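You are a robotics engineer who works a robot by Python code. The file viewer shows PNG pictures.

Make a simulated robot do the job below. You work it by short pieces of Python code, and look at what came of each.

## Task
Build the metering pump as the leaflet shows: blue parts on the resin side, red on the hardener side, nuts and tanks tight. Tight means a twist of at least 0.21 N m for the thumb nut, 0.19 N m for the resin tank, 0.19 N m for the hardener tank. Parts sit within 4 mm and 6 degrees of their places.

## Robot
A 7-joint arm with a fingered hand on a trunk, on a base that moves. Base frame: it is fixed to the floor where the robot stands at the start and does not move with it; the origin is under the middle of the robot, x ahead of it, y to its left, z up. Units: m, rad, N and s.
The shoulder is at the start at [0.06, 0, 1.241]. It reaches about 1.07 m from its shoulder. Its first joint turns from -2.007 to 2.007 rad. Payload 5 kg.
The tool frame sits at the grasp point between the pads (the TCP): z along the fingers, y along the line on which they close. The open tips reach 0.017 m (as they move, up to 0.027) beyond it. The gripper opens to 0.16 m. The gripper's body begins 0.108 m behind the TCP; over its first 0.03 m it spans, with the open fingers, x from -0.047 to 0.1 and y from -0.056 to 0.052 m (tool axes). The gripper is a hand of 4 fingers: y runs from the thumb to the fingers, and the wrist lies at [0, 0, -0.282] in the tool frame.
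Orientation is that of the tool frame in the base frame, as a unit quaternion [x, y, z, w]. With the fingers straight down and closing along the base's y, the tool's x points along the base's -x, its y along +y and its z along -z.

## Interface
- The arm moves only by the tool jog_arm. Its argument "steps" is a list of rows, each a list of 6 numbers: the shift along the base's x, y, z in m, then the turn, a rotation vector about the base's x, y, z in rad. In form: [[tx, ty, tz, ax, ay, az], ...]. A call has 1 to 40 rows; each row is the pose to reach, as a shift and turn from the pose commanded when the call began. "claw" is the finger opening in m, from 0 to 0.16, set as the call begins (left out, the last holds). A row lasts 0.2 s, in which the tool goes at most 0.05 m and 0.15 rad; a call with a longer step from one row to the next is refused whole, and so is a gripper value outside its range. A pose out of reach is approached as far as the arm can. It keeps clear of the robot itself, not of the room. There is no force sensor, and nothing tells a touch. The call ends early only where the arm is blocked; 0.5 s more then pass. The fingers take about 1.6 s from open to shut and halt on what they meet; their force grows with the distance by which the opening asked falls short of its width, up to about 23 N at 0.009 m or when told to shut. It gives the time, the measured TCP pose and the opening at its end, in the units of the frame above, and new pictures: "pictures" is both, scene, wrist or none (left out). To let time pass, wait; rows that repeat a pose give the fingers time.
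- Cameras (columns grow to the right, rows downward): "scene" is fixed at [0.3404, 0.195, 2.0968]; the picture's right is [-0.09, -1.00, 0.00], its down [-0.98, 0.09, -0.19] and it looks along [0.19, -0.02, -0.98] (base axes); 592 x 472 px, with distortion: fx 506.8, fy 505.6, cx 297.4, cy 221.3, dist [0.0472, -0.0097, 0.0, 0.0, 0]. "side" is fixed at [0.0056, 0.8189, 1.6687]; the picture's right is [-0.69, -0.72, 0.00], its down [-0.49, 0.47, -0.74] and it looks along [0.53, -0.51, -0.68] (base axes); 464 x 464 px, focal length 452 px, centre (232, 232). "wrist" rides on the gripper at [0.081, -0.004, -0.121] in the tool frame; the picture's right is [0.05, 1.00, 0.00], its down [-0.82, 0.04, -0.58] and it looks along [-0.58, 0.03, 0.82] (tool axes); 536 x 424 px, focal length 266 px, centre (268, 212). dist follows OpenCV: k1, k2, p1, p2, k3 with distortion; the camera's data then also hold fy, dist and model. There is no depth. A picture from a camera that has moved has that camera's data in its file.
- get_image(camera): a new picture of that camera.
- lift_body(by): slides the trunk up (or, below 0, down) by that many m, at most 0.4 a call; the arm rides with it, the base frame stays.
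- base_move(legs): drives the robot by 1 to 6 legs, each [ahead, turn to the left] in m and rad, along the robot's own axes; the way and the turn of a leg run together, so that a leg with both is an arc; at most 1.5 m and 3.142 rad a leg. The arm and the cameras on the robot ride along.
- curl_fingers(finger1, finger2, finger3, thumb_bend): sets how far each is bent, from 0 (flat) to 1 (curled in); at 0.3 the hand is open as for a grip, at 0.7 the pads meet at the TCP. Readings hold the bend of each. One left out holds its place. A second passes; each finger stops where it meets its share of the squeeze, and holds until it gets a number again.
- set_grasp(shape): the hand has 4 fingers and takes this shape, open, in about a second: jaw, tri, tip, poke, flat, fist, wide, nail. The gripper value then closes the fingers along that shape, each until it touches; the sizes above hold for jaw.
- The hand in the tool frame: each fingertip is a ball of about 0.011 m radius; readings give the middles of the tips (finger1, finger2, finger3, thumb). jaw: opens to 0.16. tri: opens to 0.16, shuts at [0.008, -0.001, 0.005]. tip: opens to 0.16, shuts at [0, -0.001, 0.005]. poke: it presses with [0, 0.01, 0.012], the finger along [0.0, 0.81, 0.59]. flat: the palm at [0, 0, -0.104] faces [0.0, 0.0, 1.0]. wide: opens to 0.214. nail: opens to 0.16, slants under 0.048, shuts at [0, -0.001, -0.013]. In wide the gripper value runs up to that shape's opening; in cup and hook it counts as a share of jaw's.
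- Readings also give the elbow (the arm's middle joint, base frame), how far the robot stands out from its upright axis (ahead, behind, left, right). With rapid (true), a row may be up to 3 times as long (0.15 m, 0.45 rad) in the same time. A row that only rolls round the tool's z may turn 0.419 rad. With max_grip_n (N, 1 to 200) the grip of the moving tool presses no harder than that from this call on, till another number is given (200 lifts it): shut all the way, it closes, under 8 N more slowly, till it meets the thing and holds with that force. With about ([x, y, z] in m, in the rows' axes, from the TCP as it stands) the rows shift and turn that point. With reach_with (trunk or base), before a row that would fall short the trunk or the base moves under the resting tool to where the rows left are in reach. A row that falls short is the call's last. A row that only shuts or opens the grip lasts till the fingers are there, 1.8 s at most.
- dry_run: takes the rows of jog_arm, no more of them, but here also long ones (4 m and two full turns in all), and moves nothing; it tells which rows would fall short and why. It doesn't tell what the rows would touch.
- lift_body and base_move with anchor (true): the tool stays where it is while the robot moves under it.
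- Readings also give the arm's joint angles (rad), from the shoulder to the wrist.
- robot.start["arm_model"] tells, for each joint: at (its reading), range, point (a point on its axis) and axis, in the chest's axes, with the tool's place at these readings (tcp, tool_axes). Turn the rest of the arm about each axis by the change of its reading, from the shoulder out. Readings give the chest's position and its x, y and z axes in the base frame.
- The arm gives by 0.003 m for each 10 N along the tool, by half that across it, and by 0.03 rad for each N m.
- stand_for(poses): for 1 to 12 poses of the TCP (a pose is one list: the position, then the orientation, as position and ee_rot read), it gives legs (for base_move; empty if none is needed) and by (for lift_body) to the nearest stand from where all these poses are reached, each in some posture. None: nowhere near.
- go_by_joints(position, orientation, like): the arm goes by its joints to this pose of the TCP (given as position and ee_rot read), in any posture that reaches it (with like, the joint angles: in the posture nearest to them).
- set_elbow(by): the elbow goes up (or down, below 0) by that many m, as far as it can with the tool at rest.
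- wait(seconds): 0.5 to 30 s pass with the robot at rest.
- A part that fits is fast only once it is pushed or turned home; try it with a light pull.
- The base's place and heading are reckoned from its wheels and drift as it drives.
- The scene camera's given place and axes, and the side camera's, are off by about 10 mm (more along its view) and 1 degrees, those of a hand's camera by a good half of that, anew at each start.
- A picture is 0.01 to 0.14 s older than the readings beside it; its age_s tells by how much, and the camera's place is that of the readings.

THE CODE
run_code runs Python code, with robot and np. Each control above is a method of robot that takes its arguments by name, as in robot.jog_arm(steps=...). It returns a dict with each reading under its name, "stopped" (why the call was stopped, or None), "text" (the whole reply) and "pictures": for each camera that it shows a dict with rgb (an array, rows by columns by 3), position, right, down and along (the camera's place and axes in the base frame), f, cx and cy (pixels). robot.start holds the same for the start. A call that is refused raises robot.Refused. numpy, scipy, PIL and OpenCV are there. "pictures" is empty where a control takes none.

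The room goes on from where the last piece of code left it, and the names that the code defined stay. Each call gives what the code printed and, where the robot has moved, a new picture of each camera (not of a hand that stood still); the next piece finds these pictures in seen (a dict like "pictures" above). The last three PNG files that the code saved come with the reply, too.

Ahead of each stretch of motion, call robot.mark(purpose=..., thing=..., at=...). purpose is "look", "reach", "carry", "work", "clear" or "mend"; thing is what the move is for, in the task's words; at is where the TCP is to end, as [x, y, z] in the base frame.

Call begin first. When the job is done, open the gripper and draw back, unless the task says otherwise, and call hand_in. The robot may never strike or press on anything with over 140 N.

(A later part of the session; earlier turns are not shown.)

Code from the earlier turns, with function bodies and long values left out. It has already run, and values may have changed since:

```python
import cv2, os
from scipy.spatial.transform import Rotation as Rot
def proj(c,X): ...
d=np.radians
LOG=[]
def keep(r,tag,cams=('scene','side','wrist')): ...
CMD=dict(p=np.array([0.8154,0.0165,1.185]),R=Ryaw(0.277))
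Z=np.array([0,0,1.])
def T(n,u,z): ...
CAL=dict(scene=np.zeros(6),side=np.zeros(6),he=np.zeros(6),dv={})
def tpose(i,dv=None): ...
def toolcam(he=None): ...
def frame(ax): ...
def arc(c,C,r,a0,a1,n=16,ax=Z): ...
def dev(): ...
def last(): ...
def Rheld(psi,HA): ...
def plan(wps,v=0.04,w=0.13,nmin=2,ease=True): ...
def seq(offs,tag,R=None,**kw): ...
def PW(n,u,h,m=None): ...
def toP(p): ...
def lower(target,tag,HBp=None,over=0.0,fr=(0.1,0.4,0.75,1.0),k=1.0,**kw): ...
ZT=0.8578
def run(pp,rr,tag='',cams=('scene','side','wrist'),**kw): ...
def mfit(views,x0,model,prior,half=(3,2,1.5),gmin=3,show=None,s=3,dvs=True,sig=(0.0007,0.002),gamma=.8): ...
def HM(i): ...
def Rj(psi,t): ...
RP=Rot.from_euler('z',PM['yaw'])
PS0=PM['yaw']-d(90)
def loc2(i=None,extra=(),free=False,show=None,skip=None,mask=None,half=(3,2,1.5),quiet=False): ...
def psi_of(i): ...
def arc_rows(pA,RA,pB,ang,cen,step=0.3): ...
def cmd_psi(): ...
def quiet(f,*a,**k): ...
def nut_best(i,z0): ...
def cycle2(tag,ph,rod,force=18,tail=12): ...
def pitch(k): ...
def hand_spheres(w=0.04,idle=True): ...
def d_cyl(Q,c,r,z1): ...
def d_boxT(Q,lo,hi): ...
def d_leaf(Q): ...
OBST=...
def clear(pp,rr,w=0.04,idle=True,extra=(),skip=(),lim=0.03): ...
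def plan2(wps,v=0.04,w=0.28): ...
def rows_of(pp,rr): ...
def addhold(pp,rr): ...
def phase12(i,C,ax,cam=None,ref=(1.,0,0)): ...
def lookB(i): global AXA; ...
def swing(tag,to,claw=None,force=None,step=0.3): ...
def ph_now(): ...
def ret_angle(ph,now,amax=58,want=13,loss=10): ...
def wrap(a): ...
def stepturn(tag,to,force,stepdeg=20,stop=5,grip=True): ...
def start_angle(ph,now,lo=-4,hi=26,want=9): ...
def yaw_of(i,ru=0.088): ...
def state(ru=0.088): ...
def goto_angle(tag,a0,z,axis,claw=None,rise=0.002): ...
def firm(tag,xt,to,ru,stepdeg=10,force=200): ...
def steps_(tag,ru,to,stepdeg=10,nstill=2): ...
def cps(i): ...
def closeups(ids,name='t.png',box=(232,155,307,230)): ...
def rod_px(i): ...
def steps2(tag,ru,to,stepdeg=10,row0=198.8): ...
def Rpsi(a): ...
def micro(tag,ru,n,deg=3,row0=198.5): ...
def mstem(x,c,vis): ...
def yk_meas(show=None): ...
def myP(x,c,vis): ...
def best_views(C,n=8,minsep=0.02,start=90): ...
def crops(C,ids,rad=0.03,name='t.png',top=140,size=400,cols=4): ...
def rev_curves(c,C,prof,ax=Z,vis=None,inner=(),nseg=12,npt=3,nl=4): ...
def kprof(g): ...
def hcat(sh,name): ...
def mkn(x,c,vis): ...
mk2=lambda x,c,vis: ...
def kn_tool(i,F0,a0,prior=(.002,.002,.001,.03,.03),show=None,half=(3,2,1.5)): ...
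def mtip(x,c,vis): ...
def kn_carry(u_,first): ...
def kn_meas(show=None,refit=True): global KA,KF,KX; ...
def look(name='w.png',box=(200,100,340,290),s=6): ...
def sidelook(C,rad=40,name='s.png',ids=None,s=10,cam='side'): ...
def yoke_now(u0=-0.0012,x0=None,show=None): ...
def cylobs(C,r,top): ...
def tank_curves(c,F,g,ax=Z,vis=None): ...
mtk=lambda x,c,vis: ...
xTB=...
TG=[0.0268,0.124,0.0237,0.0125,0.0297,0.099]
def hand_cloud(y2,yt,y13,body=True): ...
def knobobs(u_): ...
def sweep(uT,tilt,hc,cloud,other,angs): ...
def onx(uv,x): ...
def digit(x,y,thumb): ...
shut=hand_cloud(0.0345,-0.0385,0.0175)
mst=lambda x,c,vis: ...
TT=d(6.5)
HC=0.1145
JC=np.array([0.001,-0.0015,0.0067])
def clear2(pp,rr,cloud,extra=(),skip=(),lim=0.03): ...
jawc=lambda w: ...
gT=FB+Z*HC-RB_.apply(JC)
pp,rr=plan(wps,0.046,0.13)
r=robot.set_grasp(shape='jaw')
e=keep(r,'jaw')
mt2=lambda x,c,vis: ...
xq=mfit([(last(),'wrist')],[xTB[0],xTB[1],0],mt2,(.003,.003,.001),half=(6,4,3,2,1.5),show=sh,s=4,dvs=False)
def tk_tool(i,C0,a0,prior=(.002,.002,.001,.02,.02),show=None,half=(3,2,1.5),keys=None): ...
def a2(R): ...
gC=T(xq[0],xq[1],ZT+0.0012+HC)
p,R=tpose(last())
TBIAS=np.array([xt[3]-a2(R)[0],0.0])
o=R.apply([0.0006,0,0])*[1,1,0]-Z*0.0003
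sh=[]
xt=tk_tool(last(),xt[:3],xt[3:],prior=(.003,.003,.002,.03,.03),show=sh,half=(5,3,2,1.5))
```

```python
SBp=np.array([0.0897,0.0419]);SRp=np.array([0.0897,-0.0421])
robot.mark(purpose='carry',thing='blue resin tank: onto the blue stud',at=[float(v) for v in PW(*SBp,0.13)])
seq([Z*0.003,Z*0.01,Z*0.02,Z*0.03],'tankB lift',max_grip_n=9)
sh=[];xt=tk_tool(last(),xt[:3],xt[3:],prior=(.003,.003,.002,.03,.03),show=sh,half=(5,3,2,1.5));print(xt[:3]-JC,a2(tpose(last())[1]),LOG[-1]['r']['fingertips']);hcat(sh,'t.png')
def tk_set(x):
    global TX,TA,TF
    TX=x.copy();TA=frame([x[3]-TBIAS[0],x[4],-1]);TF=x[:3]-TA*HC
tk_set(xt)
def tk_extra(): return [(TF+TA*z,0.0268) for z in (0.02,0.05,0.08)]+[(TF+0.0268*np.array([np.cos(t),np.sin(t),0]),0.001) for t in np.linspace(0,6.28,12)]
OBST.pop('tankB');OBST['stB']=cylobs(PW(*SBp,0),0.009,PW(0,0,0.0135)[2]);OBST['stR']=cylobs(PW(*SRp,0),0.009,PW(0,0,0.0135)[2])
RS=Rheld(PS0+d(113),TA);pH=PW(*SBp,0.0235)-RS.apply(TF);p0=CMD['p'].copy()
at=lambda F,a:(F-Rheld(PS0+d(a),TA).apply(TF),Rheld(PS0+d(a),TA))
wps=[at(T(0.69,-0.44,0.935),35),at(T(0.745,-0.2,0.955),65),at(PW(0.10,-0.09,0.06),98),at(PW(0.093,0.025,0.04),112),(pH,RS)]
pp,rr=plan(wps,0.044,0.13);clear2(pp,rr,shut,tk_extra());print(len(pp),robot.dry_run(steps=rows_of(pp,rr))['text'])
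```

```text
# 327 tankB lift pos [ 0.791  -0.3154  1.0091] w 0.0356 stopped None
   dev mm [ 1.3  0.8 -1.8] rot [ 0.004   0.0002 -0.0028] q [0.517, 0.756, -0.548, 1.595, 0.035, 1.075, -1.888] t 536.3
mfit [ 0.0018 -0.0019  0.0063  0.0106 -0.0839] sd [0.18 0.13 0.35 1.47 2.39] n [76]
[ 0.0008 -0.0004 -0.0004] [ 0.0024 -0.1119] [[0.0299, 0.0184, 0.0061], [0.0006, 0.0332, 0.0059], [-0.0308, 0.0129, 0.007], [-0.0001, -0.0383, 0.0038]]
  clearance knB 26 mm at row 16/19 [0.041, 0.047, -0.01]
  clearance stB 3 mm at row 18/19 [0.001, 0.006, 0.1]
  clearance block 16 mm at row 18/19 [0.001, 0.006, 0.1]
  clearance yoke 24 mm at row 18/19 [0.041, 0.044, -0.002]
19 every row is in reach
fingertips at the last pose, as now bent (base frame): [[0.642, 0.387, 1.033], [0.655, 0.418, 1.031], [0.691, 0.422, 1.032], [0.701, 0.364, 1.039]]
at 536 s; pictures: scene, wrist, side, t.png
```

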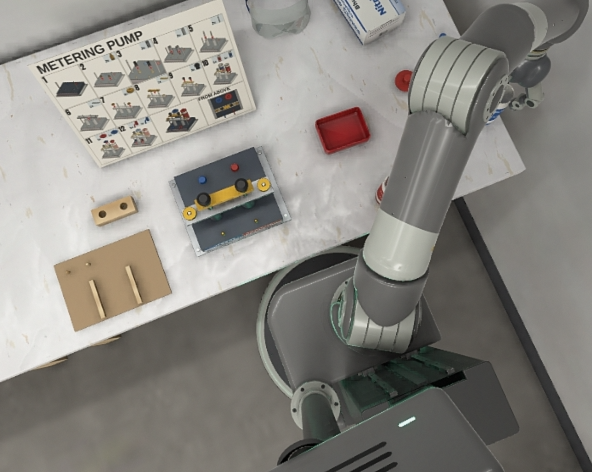

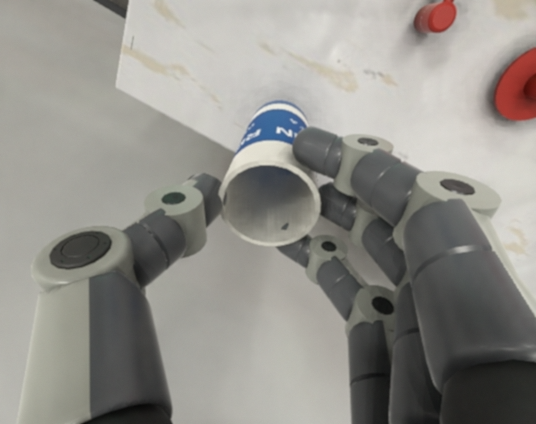

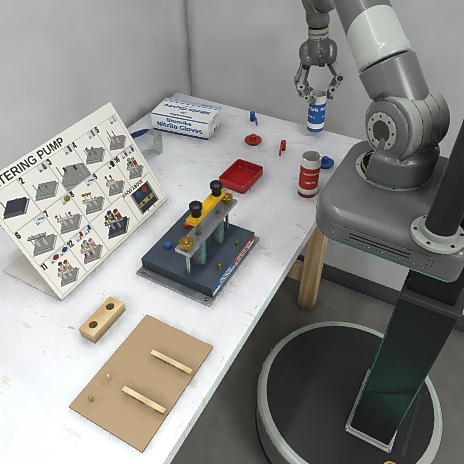

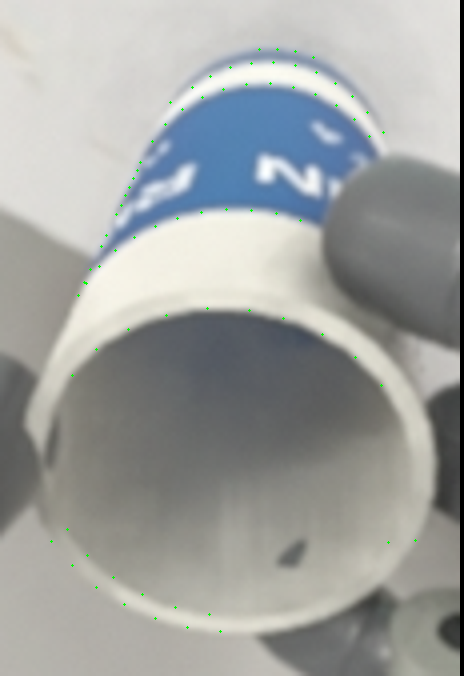

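```python
run(pp,rr,'tankB over')
def tk_mask(i,C,a):
    c=toolcam();M=np.zeros((424,536),np.uint8);cv2.fillConvexPoly(M,cv2.convexHull(proj(c,np.vstack([arc(c,C+a*z,0.03,0,360,24,a) for z in (-HC-0.002,0.012)])).astype(np.int32)),1);return M>0
EXK=[((0,0.088),0.017,0.086,0.102),((0,0.042),0.0155,0.138,0.174),((0,-0.042),0.0155,0.138,0.174)]
def tk_meas(show=None,prior=(.002,.002,.002,.03,.03),half=(4,3,2,1.5),extra=()):
    i=last();tk_set(quiet(tk_tool,i,TX[:3],TX[3:],prior=prior,show=show,half=half))
    loc2(i,extra=EXK+list(extra),mask=tk_mask(i,TX[:3],TA),show=show,quiet=True)
    p,R=tpose(i);F=toP(p+R.apply(TF));Cw=toP(p+R.apply(TX[:3]));print('   foot',(1000*F).round(1),'top',(1000*Cw[:2]).round(1),'axis',RP.inv().apply(R.apply(TA)).round(3)[:2],'in hand',(1000*TX[:3]).round(1),TX[3:].round(3),'dev',(1000*dev()).round(1),'dv',(1000*CAL['dv'][i]).round(1));return F
sh=[];F=tk_meas(sh);hcat(sh,'t.png');sidelook(PW(0.09,0.042,0.06),rad=50,s=8)
```

```text
# 328 tankB over pos [0.676  0.3926 1.0374] w 0.0356 stopped None
   dev mm [ 0.6 -0.7 -3.4] rot [ 0.0039  0.0016 -0.0022] q [-0.588, 0.414, -0.058, 1.979, -0.316, 0.89, -1.628] t 540.5
   foot [90.1 41.  21.5] top [89.9 41.1] axis [-0.002  0.001] in hand [ 1.8 -1.9  5.5] [ 0.011 -0.08 ] dev [ 0.5 -0.8 -2.8] dv [-0.9 -0.4  0.6 -0.2  0.4 -1. ]
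at 541 s; pictures: scene, wrist, side, t.png, s.png
```

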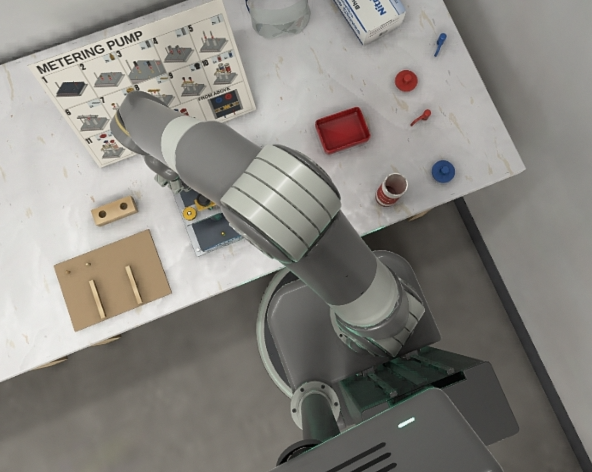

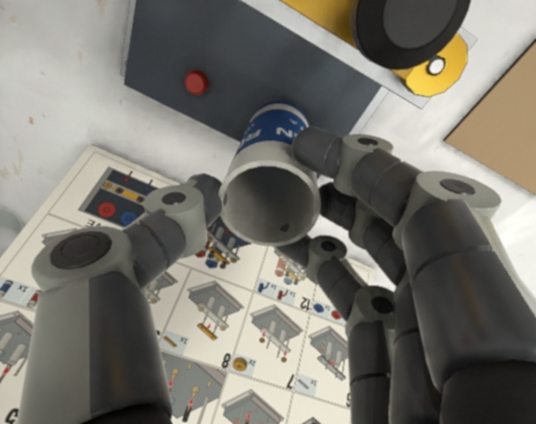

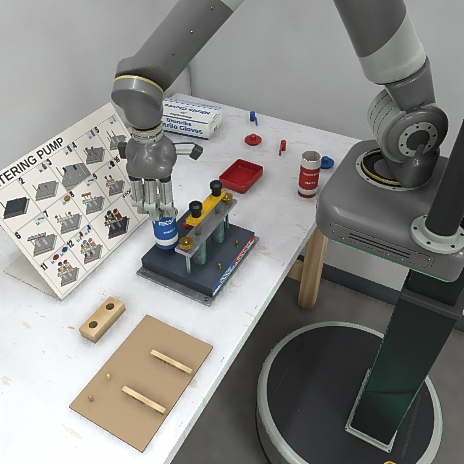

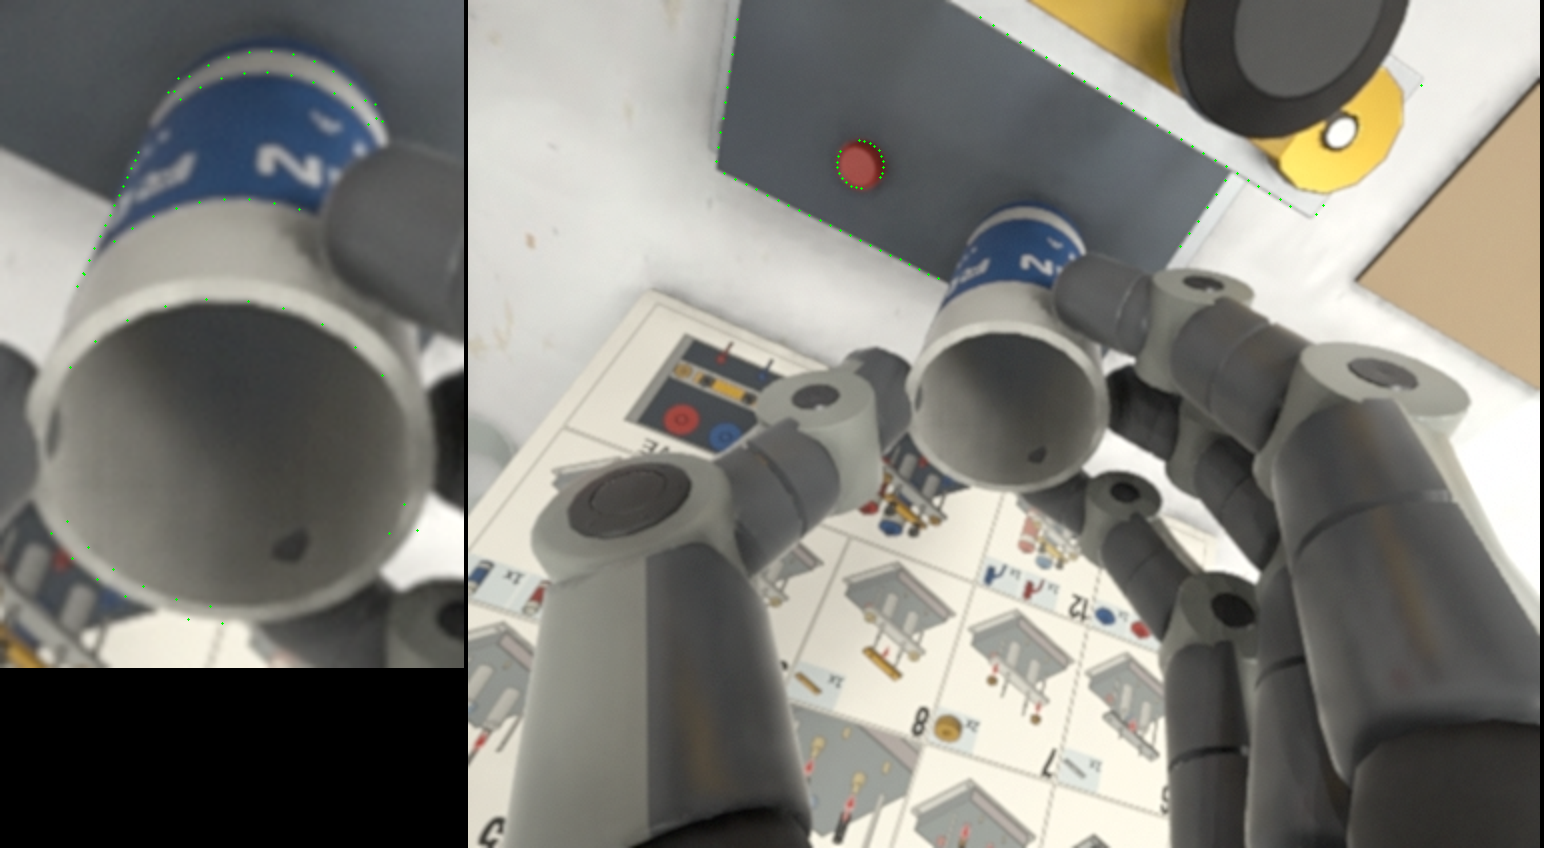

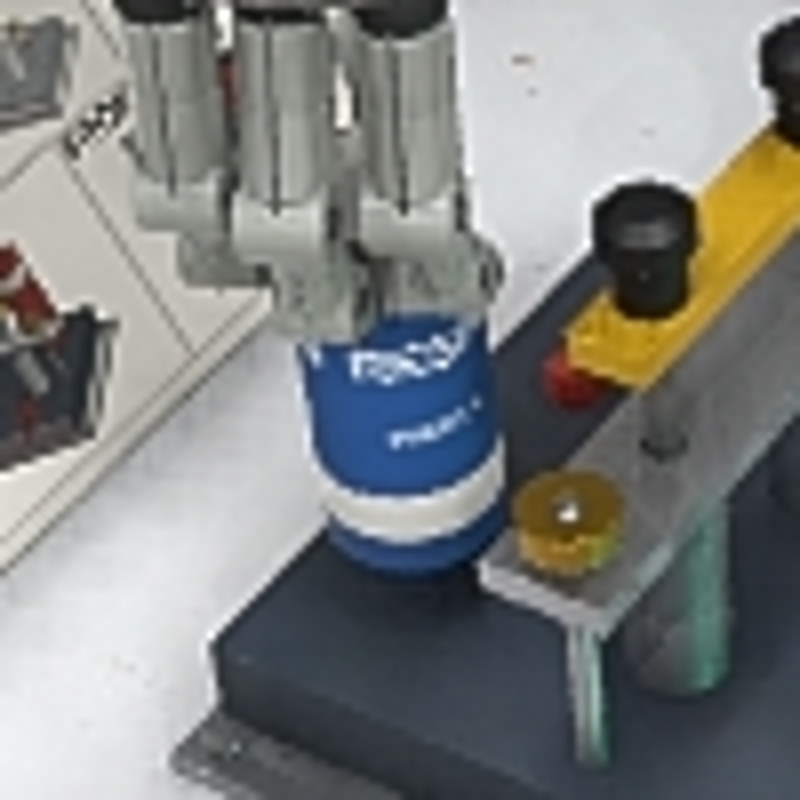

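```python
lower(PW(*SBp,0.016),'tankB near',TF,fr=(0.3,0.8,1.0),k=0.6);F=tk_meas()
if np.linalg.norm(F[:2]-SBp)<0.0016:
    lower(PW(*SBp,0.008),'tankB on',TF,fr=(0.15,0.45,0.75,1.0),k=0.6);F=tk_meas()
sidelook(PW(0.09,0.042,0.06),rad=50,s=8,ids=[last()-1,last()])
```

```text
# 329 tankB near pos [0.677  0.3939 1.0332] w 0.0356 stopped None
   dev mm [ 1.8  0.3 -1.4] rot [ 0.0039  0.0016 -0.0022] q [-0.586, 0.422, -0.056, 1.981, -0.312, 0.878, -1.625] t 541.6
   foot [90.5 42.1 17.3] top [90.2 42.1] axis [-0.003  0.   ] in hand [ 1.9 -1.9  5.3] [ 0.012 -0.08 ] dev [ 0.9  0.  -1. ] dv [-0.6  0.   0.2  0.6  0.2 -1. ]
# 330 tankB on pos [0.6745 0.393  1.0267] w 0.0353 stopped None
   dev mm [-0.5 -0.   1.5] rot [ 0.0058  0.0023 -0.0022] q [-0.585, 0.433, -0.054, 1.99, -0.305, 0.855, -1.616] t 542.7
   foot [88.8 41.5  9.5] top [88.6 41.4] axis [-0.001 -0.001] in hand [ 1.7 -1.8  5.7] [ 0.01  -0.081] dev [-0.4 -0.8  1.1] dv [-0.3 -0.3  0.1 -0.4 -0.2 -0.9]
at 543 s; pictures: scene, wrist, side, s.png
```

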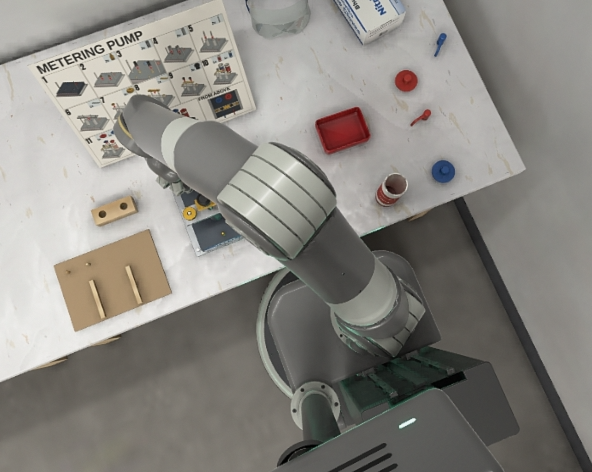

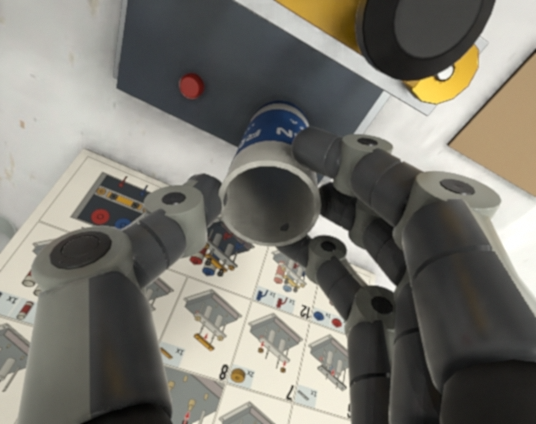

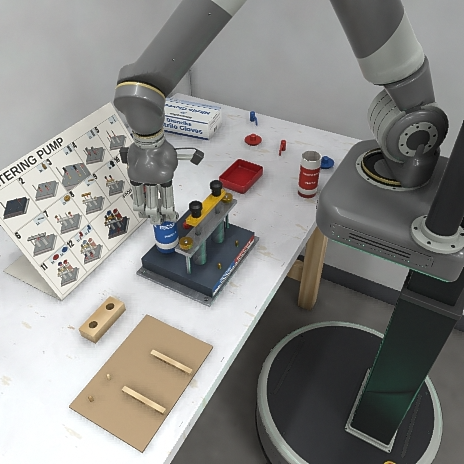

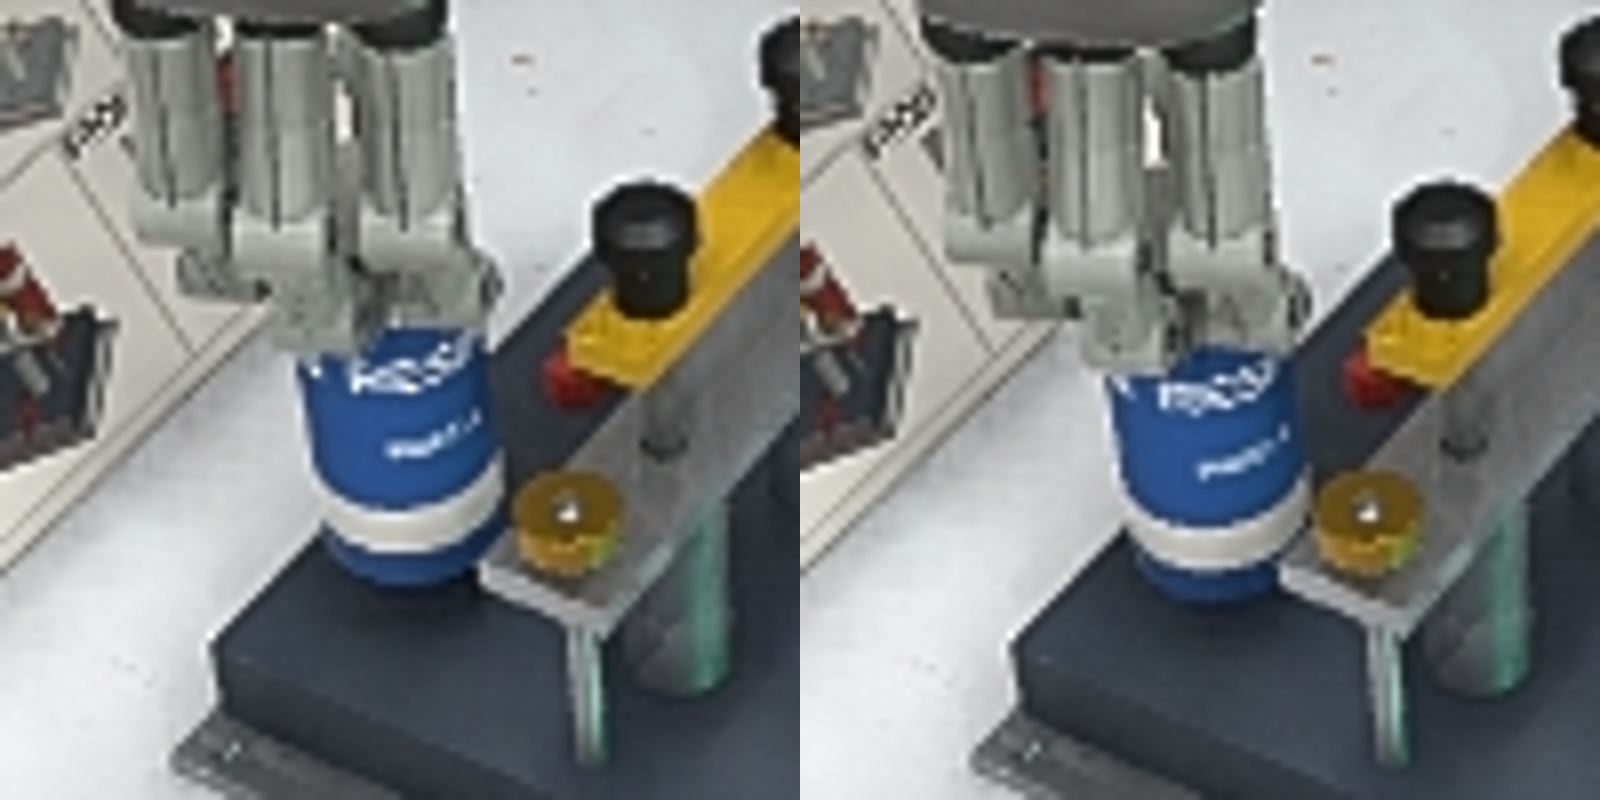

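```python
robot.mark(purpose='work',thing='blue resin tank: screw it on',at=[float(v) for v in PW(*SBp,0.121)])
def psi_now(): return np.degrees((cmd_psi()-PS0+np.pi)%(2*np.pi)-np.pi)
def tstroke(to,cen,tag,dz=0.0,axis=None,step=0.26,check=None,pre=0,**kw):
    Ra=CMD['R'];A_=CMD['p']+Ra.apply(cen);B_=A_+Z*dz
    if axis is not None: B_[:2]=axis[:2]
    pp,rr=arc_rows(A_,Ra,B_,d(to-psi_now()),cen,step);pp=[CMD['p']]*pre+list(pp);rr=[Ra]*pre+list(rr);pp=np.array(pp);rr=Rot.concatenate(rr)
    if check is not None: clear2(pp,rr,check,lim=0.012,skip=('stB','stR'))
    return run(pp,rr,tag,rapid=step>0.148,**kw)
OBST['knB']=knobobs(0.042);OBST['knR']=knobobs(-0.042)
TC=TX[:3].copy()
tstroke(35,TC,'tankB turn1a',dz=-0.0012,step=0.145,check=shut);F=tk_meas()
sidelook(PW(0.09,0.042,0.06),rad=50,s=8,ids=[last()-1,last()])
```

```text
# 331 tankB turn1a pos [0.6782 0.3912 1.0242] w 0.0354 stopped None
   dev mm [0.3 0.3 0.2] rot [ 0.0054 -0.0014  0.0019] q [-0.752, 0.492, -0.318, 1.923, -0.066, 0.972, -0.562] t 545.2
   foot [88.7 42.7  9.7] top [88.6 42.7] axis [-0.001 -0.   ] in hand [ 2.2 -2.   4.7] [ 0.014 -0.081] dev [-0.4  0.4  1.5] dv [-0.3  0.3  0.7 -0.5  1.1 -0.3]
at 545 s; pictures: scene, wrist, side, s.png
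```

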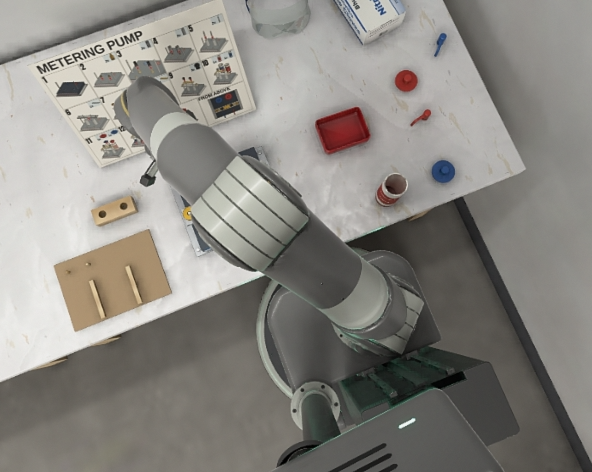

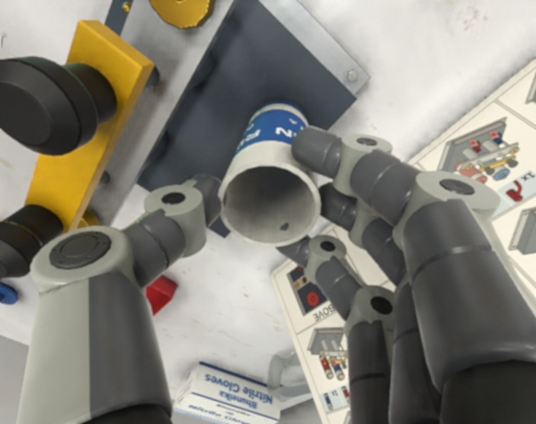

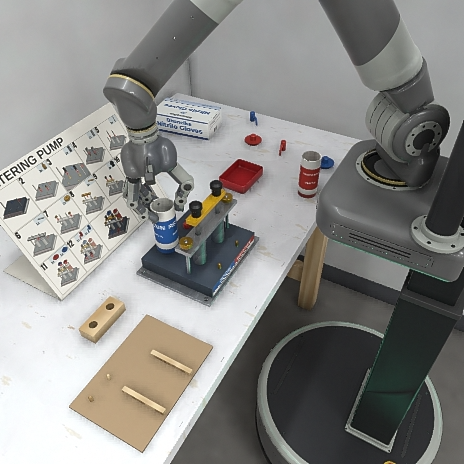

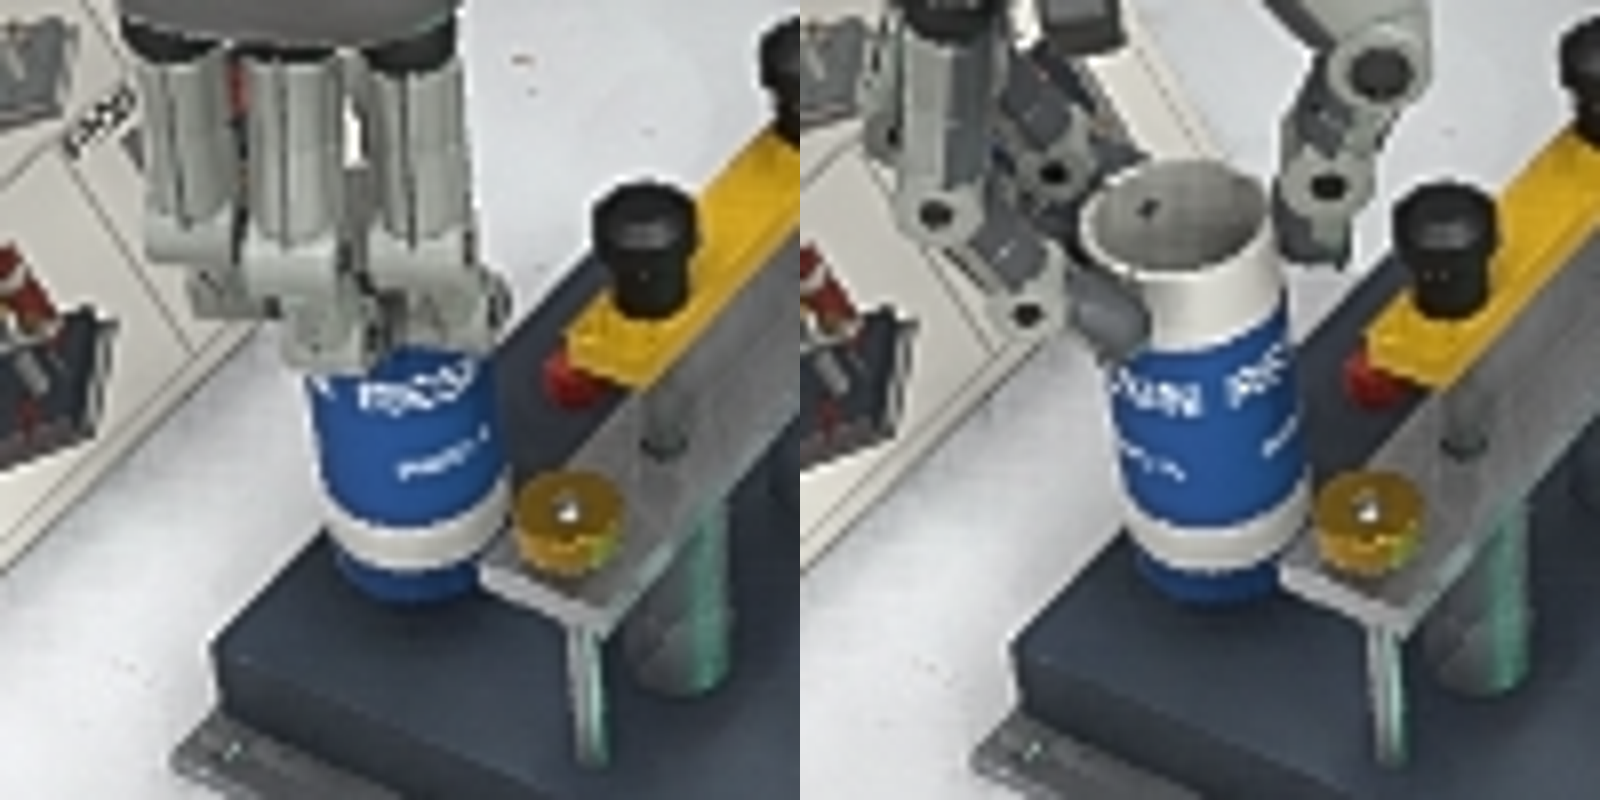

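```python
tstroke(-112,TC,'tankB turn1b',dz=-0.0006,step=0.22,check=shut);F=tk_meas()
mts=lambda x,c,vis:{k:v for k,v in tank_curves(c,PW(*x[:3]),TG).items() if k in('h1','h2','h3','l','r')}
def side_h(i,S=None):
    S=SBp if S is None else S
    return quiet(mfit,[(i,'side')],[*S,0.008],mts,(.0001,.0001,.01),half=(3,2,1.5),dvs=False)[2]
print([round(1000*side_h(j),1) for j in (329,330,331,332)])
sidelook(PW(0.09,0.042,0.06),rad=50,s=8,ids=[last()-1,last()])
```

```text
clearance knB 7 mm at row 3/13 [-0.016, -0.077, -0.042]
# 332 tankB turn1b pos [0.6741 0.3884 1.0242] w 0.0358 stopped None
   dev mm [0.9 0.4 0.8] rot [ 0.0004 -0.0057  0.0003] q [-1.237, 0.574, -0.934, 2.075, 0.517, 0.911, 1.527] t 548.2
   foot [90.4 41.6  8.6] top [90.5 41.7] axis [0.001 0.   ] in hand [ 2.  -2.4  5.1] [ 0.016 -0.088] dev [ 1.  -0.4  1.3] dv [-0.4 -0.3  0.3  1.4  0.3  2.2]
[np.float64(13.3), np.float64(6.7), np.float64(6.3), np.float64(5.5)]
at 548 s; pictures: scene, wrist, side, s.png
```

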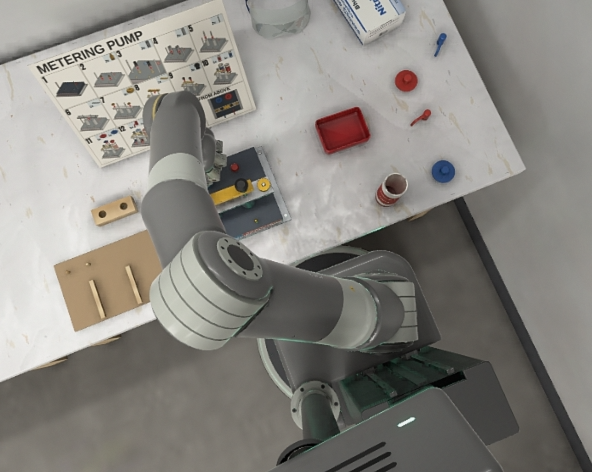

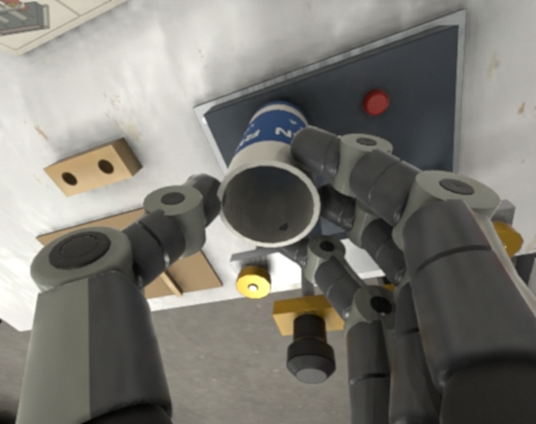

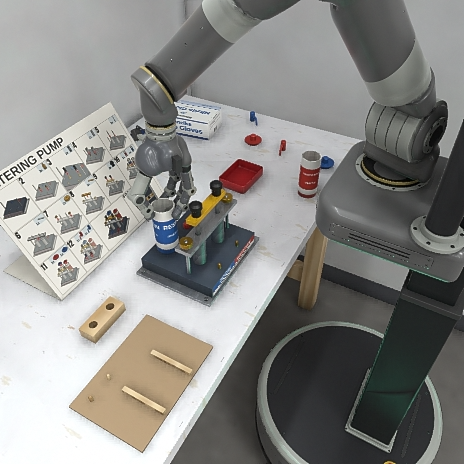

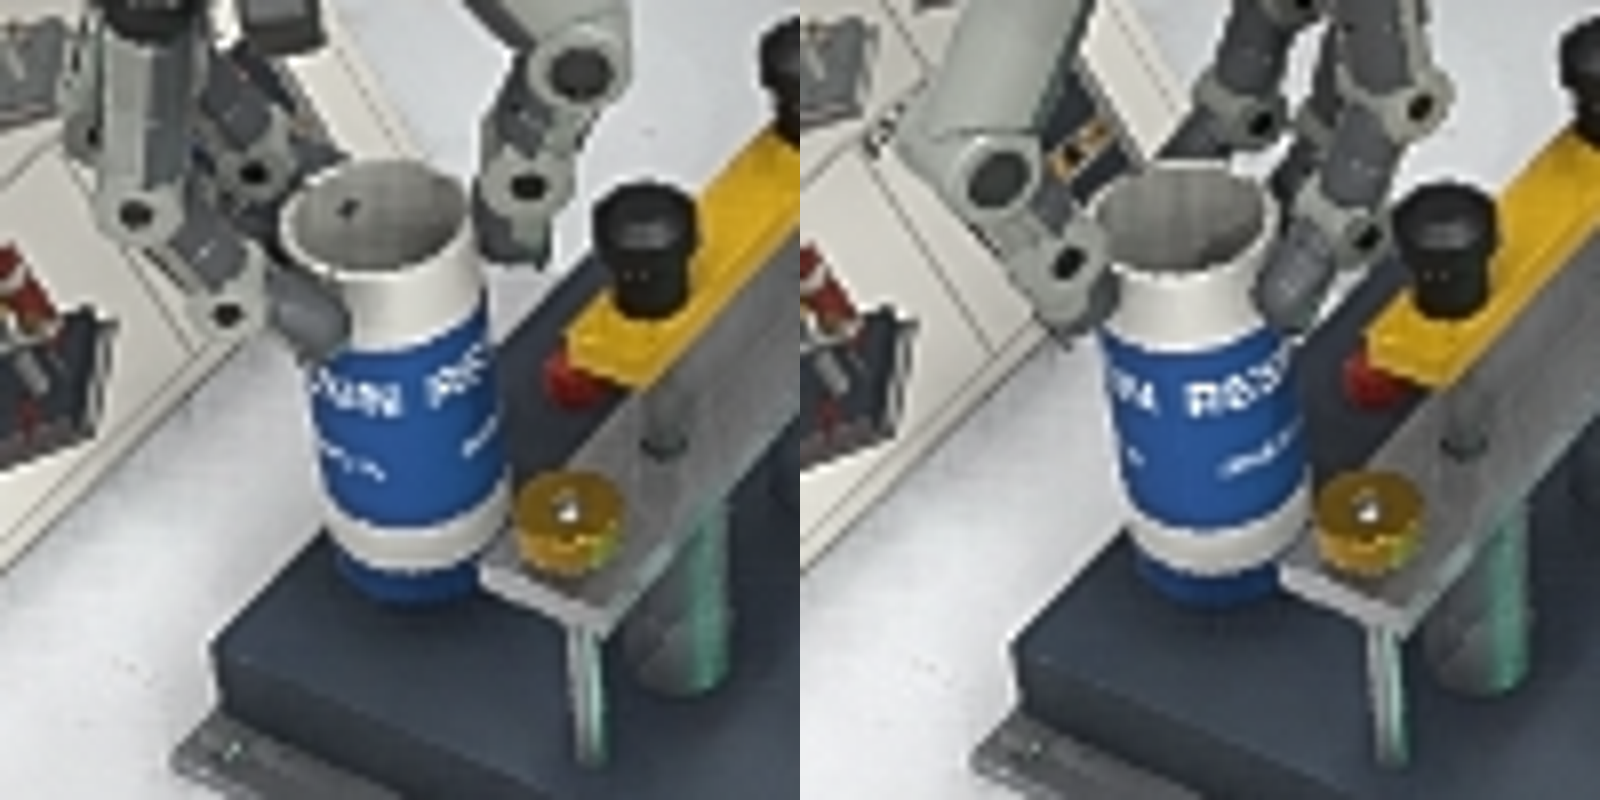

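```python
JC2=np.array([0.0015,-0.001,0.0067]);AXT=CMD['p']+CMD['R'].apply(TC);print(toP(AXT))
from scipy.ndimage import map_coordinates
def unwrap_label(i,x):
    c=toolcam();a=frame([x[3],x[4],-1]);F=x[:3]-a*HC;e1=frame(np.array([1.,0,0])-a*a[0]);e2=np.cross(a,e1)
    th=np.radians(np.arange(-60,60.1,0.5));zs=np.linspace(0.066,0.092,14)
    Q=F+zs[:,None,None]*a+0.0268*(np.cos(th)[None,:,None]*e1+np.sin(th)[None,:,None]*e2);uv=proj(c,Q.reshape(-1,3))
    g=LOG[i]['pics']['wrist']['rgb'].astype(float).min(2);v=map_coordinates(g,[uv[:,1],uv[:,0]],order=1).reshape(len(zs),-1);m=~HM(i)[uv[:,1].astype(int),uv[:,0].astype(int)].reshape(len(zs),-1)
    v=v-np.median(v[m]);return v,m
def slip(i,xi,j,xj,rng=50):
    (a,ma),(b,mb)=unwrap_label(i,xi),unwrap_label(j,xj);best=[]
    for s in range(-20,2*rng):
        A,B,M=(a[:,:a.shape[1]-s],b[:,s:],ma[:,:a.shape[1]-s]&mb[:,s:]) if s>=0 else (a[:,-s:],b[:,:s],ma[:,-s:]&mb[:,:s])
        best.append((np.corrcoef(A[M],B[M])[0,1] if M.sum()>200 else -1,s/2))
    return max(best)
def tk_back(tag,to,hfoot,axis,claw=0.066,check=None,rise=0.005,step=0.3):
    Ra=CMD['R'];A_=CMD['p']+Ra.apply(JC2);B_=np.r_[axis[:2],PW(0,0,hfoot+HC)[2]+0.0008];a0=psi_now();n=max(3,int(np.ceil(abs(d(to-a0))/step))+1)
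    vel=np.ones(n);vel[0]=0.6;vel[-1]=0.35;f=np.cumsum(vel)/vel.sum();fix=(Ra.inv()*Rj(PS0+d(a0),TT)).as_rotvec()
    rr=[Ra]*2+[Rot.from_euler('z',d(to-a0)*t)*Ra*Rot.from_rotvec(fix*min(1,3*t)) for t in f];f=np.r_[0,0,f]
    pp=np.array([A_*(1-min(1,3*t))+B_*min(1,3*t)+Z*rise*min(1,5*t,5*(1-t))-r.apply(JC2) for r,t in zip(rr,f)]);rr=Rot.concatenate(rr)
    if check is not None: clear2(pp[2:],rr[2:],check,lim=0.009,skip=('stB','stR'))
    return quiet(run,pp,rr,tag,rapid=True,claw=claw)
def tk_fresh(**kw):
    p,R=tpose(last());a=a2(R);tk_set(np.r_[JC2,a[0]+TBIAS[0],a[1]]);return tk_meas(prior=(.003,.003,.003,.005,.005),half=(5,3,2,1.5),**kw)
def twist(): return 1000*((psi_of(last())-cmd_psi()+np.pi)%(2*np.pi)-np.pi)
print(slip(330,TX,332,TX))
tk_back('tankB back',112,0.0085,AXT,check=jawc(0.066));F=tk_fresh();print(LOG[-1]['r']['fingertips'],1000*side_h(last()))
```

```text
[0.0892 0.042  0.1211]
(np.float64(0.9333055939506947), 1.5)
   foot [88.7 41.5  8.9] top [88.6 41.2] axis [-0.001 -0.002] in hand [ 3.7 -0.4  6.7] [ 0.013 -0.118] dev [ 1.7  0.1 -0.3] dv [-0.4  0.2  0.3  0.6 -0.7 -0.4]
[[0.0304, 0.0438, 0.0052], [0.0003, 0.0447, 0.0061], [-0.03, 0.043, 0.006], [-0.0007, -0.0459, 0.0043]] 5.70973659823541
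at 553 s; pictures: scene, wrist, side
```

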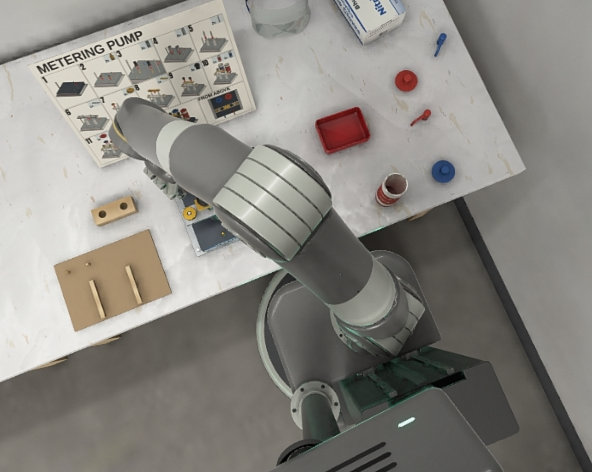

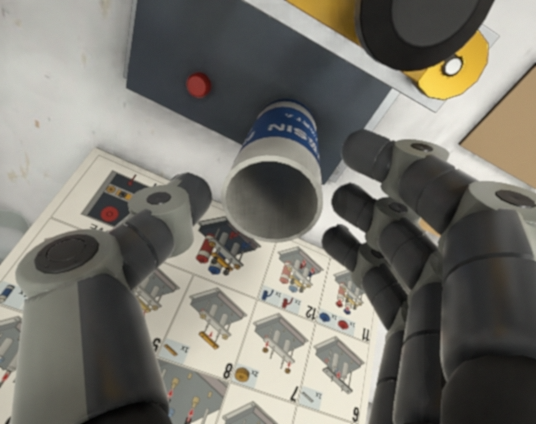

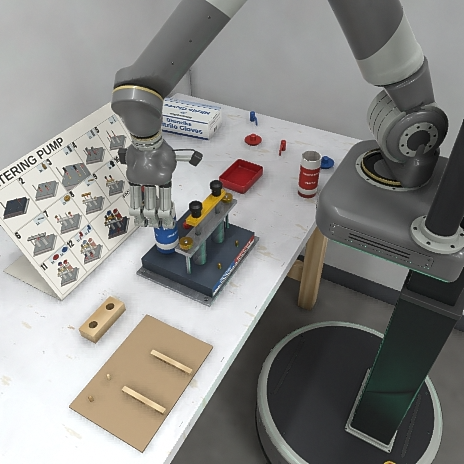

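```python
def tk_grip(tag,force=8,k=0.55):
    o=CMD['R'].apply(TX[:3]-JC2-[0,-0.0006,0])*[1,1,0]*k-Z*0.0008
    quiet(seq,[o]*4,tag,claw=0.0,max_grip_n=force);tk_meas();print('   tips',np.array(LOG[-1]['r']['fingertips'])[:,1],'twist %.1f'%twist());return last(),TX.copy()
def tk_cycle(nm,a0,a1,axis,S,n,hf):
    for k in range(n):
        ig,xg=tk_grip(nm+' grip')
        quiet(tstroke,a1,np.r_[JC2[0],JC2[1]-0.0006,JC2[2]],nm+' turn',dz=-0.002*(a0-a1)/360,axis=axis,step=0.26);F=tk_meas();sl=slip(ig,xg,last(),TX)
        hs=side_h(last(),S);hf-=0.002*(a0-a1)/360
        print('stroke: slip',np.round(sl,2),'twist %.1f'%twist(),'side h %.1f'%(1000*hs),'tips',np.array(LOG[-1]['r']['fingertips'])[:,1],'t',LOG[-1]['r']['clock'])
        if abs(sl[1])>8 or sl[0]<0.6 or twist()>12 or np.linalg.norm(dev())>0.005: print('stop');return hf,False
        if k<n-1: tk_back(nm+' back',a0,hf,axis);tk_fresh()
    return hf,True
hf,ok=tk_cycle('tankB',112,-112,AXT,SBp,2,0.0087)
sidelook(PW(0.09,0.042,0.06),rad=50,s=8,ids=[332,last()])
```

```text
foot [88.7 41.3  8.8] top [88.6 41.1] axis [-0.001 -0.002] in hand [ 1.9 -1.5  6.8] [ 0.012 -0.117] dev [ 1.  -0.1  0.3] dv [-0.1 -0.1  0.1  0.4 -0.1 -1.4]
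   tips [ 0.0298  0.0351  0.0268 -0.0405] twist -2.9
   foot [90.6 41.7  8. ] top [90.9 41.3] axis [ 0.002 -0.003] in hand [ 0.4 -2.2  6.5] [ 0.008 -0.117] dev [ 2.8 -0.8  0.3] dv [-0.2 -1.4  0.4  0.7  0.4  3.1]
stroke: slip [ 0.79 43.5 ] twist -4.3 side h 4.5 tips [ 0.0132  0.0336  0.017  -0.0394] t 558.0
stop
at 558 s; pictures: scene, wrist, side, s.png
```

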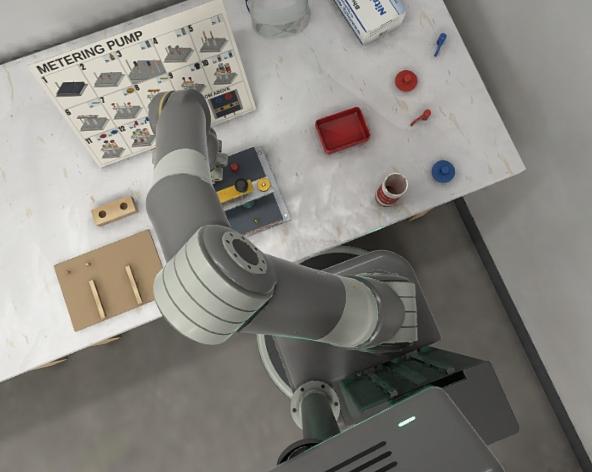

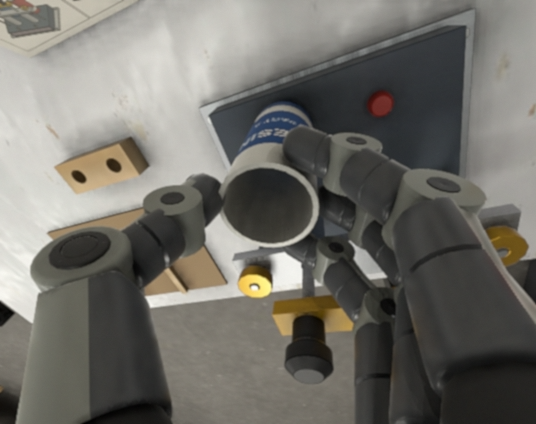

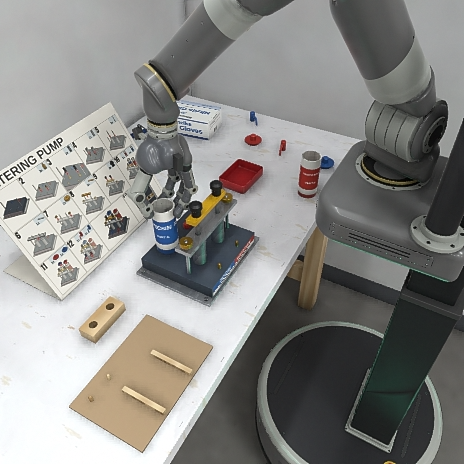

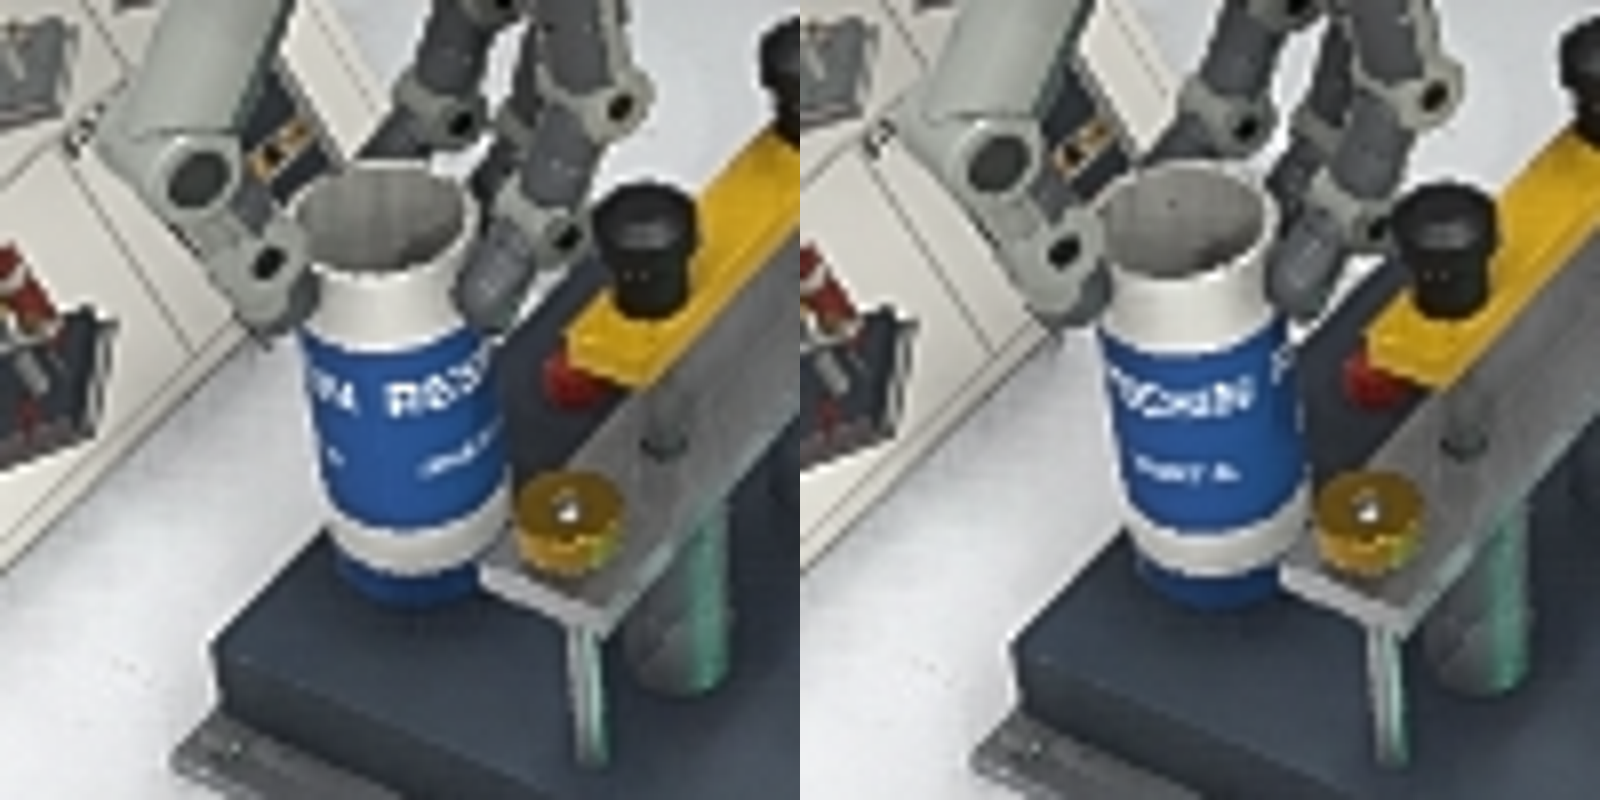

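```python
def tk_grip(tag,force=8,k=0.55):
    o=CMD['R'].apply(TX[:3]-JC2-[0,-0.0006,0])*[1,1,0]*k-Z*0.0008
    quiet(seq,[o]*7,tag,claw=0.0,max_grip_n=force);tk_meas();print('   tips',np.array(LOG[-1]['r']['fingertips'])[:,1],'twist %.1f'%twist());return last(),TX.copy()
def tk_cycle(nm,a0,a1,axA,axB,S,n,hf,back_first=True):
    for k in range(n):
        if k or back_first: tk_back(nm+' back',a0,hf,axA);tk_fresh()
        ig,xg=tk_grip(nm+' grip')
        quiet(tstroke,a1,np.r_[JC2[0],JC2[1]-0.0006,JC2[2]],nm+' turn',dz=-0.002*(a0-a1)/360,axis=axB,step=0.26);F=tk_meas();sl=slip(ig,xg,last(),TX)
        hs=side_h(last(),S);hf=0.5*(hf-0.002*(a0-a1)/360)+0.5*F[2]
        print('stroke: slip',np.round(sl,2),'twist %.1f'%twist(),'side h %.1f'%(1000*hs),'tips',np.array(LOG[-1]['r']['fingertips'])[:,1],'t',LOG[-1]['r']['clock'])
        if abs(sl[1])>15 or sl[0]<0.6 or twist()>12 or np.linalg.norm(dev())>0.005: print('stop');return hf,False
    return hf,True
AXa=AXT+RP.apply([-0.0012,-0.0002,0]);AXb=AXT+RP.apply([-0.001,0.0006,0])
hf,ok=tk_cycle('tankB',112,-112,AXa,AXb,SBp,2,0.0077)
sidelook(PW(0.09,0.042,0.06),rad=50,s=8,ids=[332,last()])
```

```text
foot [88.6 41.4  7.9] top [88.5 41.1] axis [-0.001 -0.003] in hand [ 1.3 -0.8  6.8] [ 0.009 -0.112] dev [ 0.6 -0.7 -0.5] dv [-0.4  0.4 -0.3  1.  -0.2 -0.9]
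   foot [88.8 41.4  7.7] top [88.6 41.2] axis [-0.002 -0.002] in hand [ 0.9 -2.8  6.7] [ 0.011 -0.111] dev [-0.6  0.3 -0.2] dv [-0.8  0.8  0.9  0.6 -0.2 -0.5]
   tips [ 0.0131  0.034   0.017  -0.0396] twist -0.0
   foot [90.4 41.7  6.6] top [90.5 41.4] axis [ 0.001 -0.003] in hand [ 1.1 -2.7  6.6] [ 0.011 -0.114] dev [ 2.7 -1.6 -0.2] dv [-0.3 -0.6 -0.   1.   0.2 -0.3]
stroke: slip [0.86 1.  ] twist -1.1 side h 3.2 tips [ 0.0132  0.0323  0.0163 -0.0383] t 569.0
   foot [88.8 41.5  6.5] top [88.6 41.2] axis [-0.001 -0.003] in hand [ 1.7 -1.4  7.5] [ 0.012 -0.113] dev [ 0.6  0.2 -0.1] dv [-0.6  0.5 -0.   0.7 -0.5 -0.6]
   foot [88.8 41.4  6.2] top [88.7 41. ] axis [-0.    -0.004] in hand [ 1.8 -1.7  6. ] [ 0.011 -0.113] dev [ 1.   0.2 -1.1] dv [-0.3 -0.3  0.7 -0.4 -0.4 -1. ]
   tips [ 0.0178  0.0346  0.014  -0.039 ] twist -1.7
   foot [90.4 41.7  5. ] top [90.6 41.5] axis [ 0.001 -0.002] in hand [ 2.5 -2.   6.2] [ 0.009 -0.115] dev [ 1.5 -0.6 -0.8] dv [ 0.1 -0.8 -0.1  0.5 -0.2  0.3]
stroke: slip [0.94 0.5 ] twist -0.3 side h 2.0 tips [ 0.017   0.0346  0.013  -0.039 ] t 580.1
at 580 s; pictures: scene, wrist, side, s.png
```

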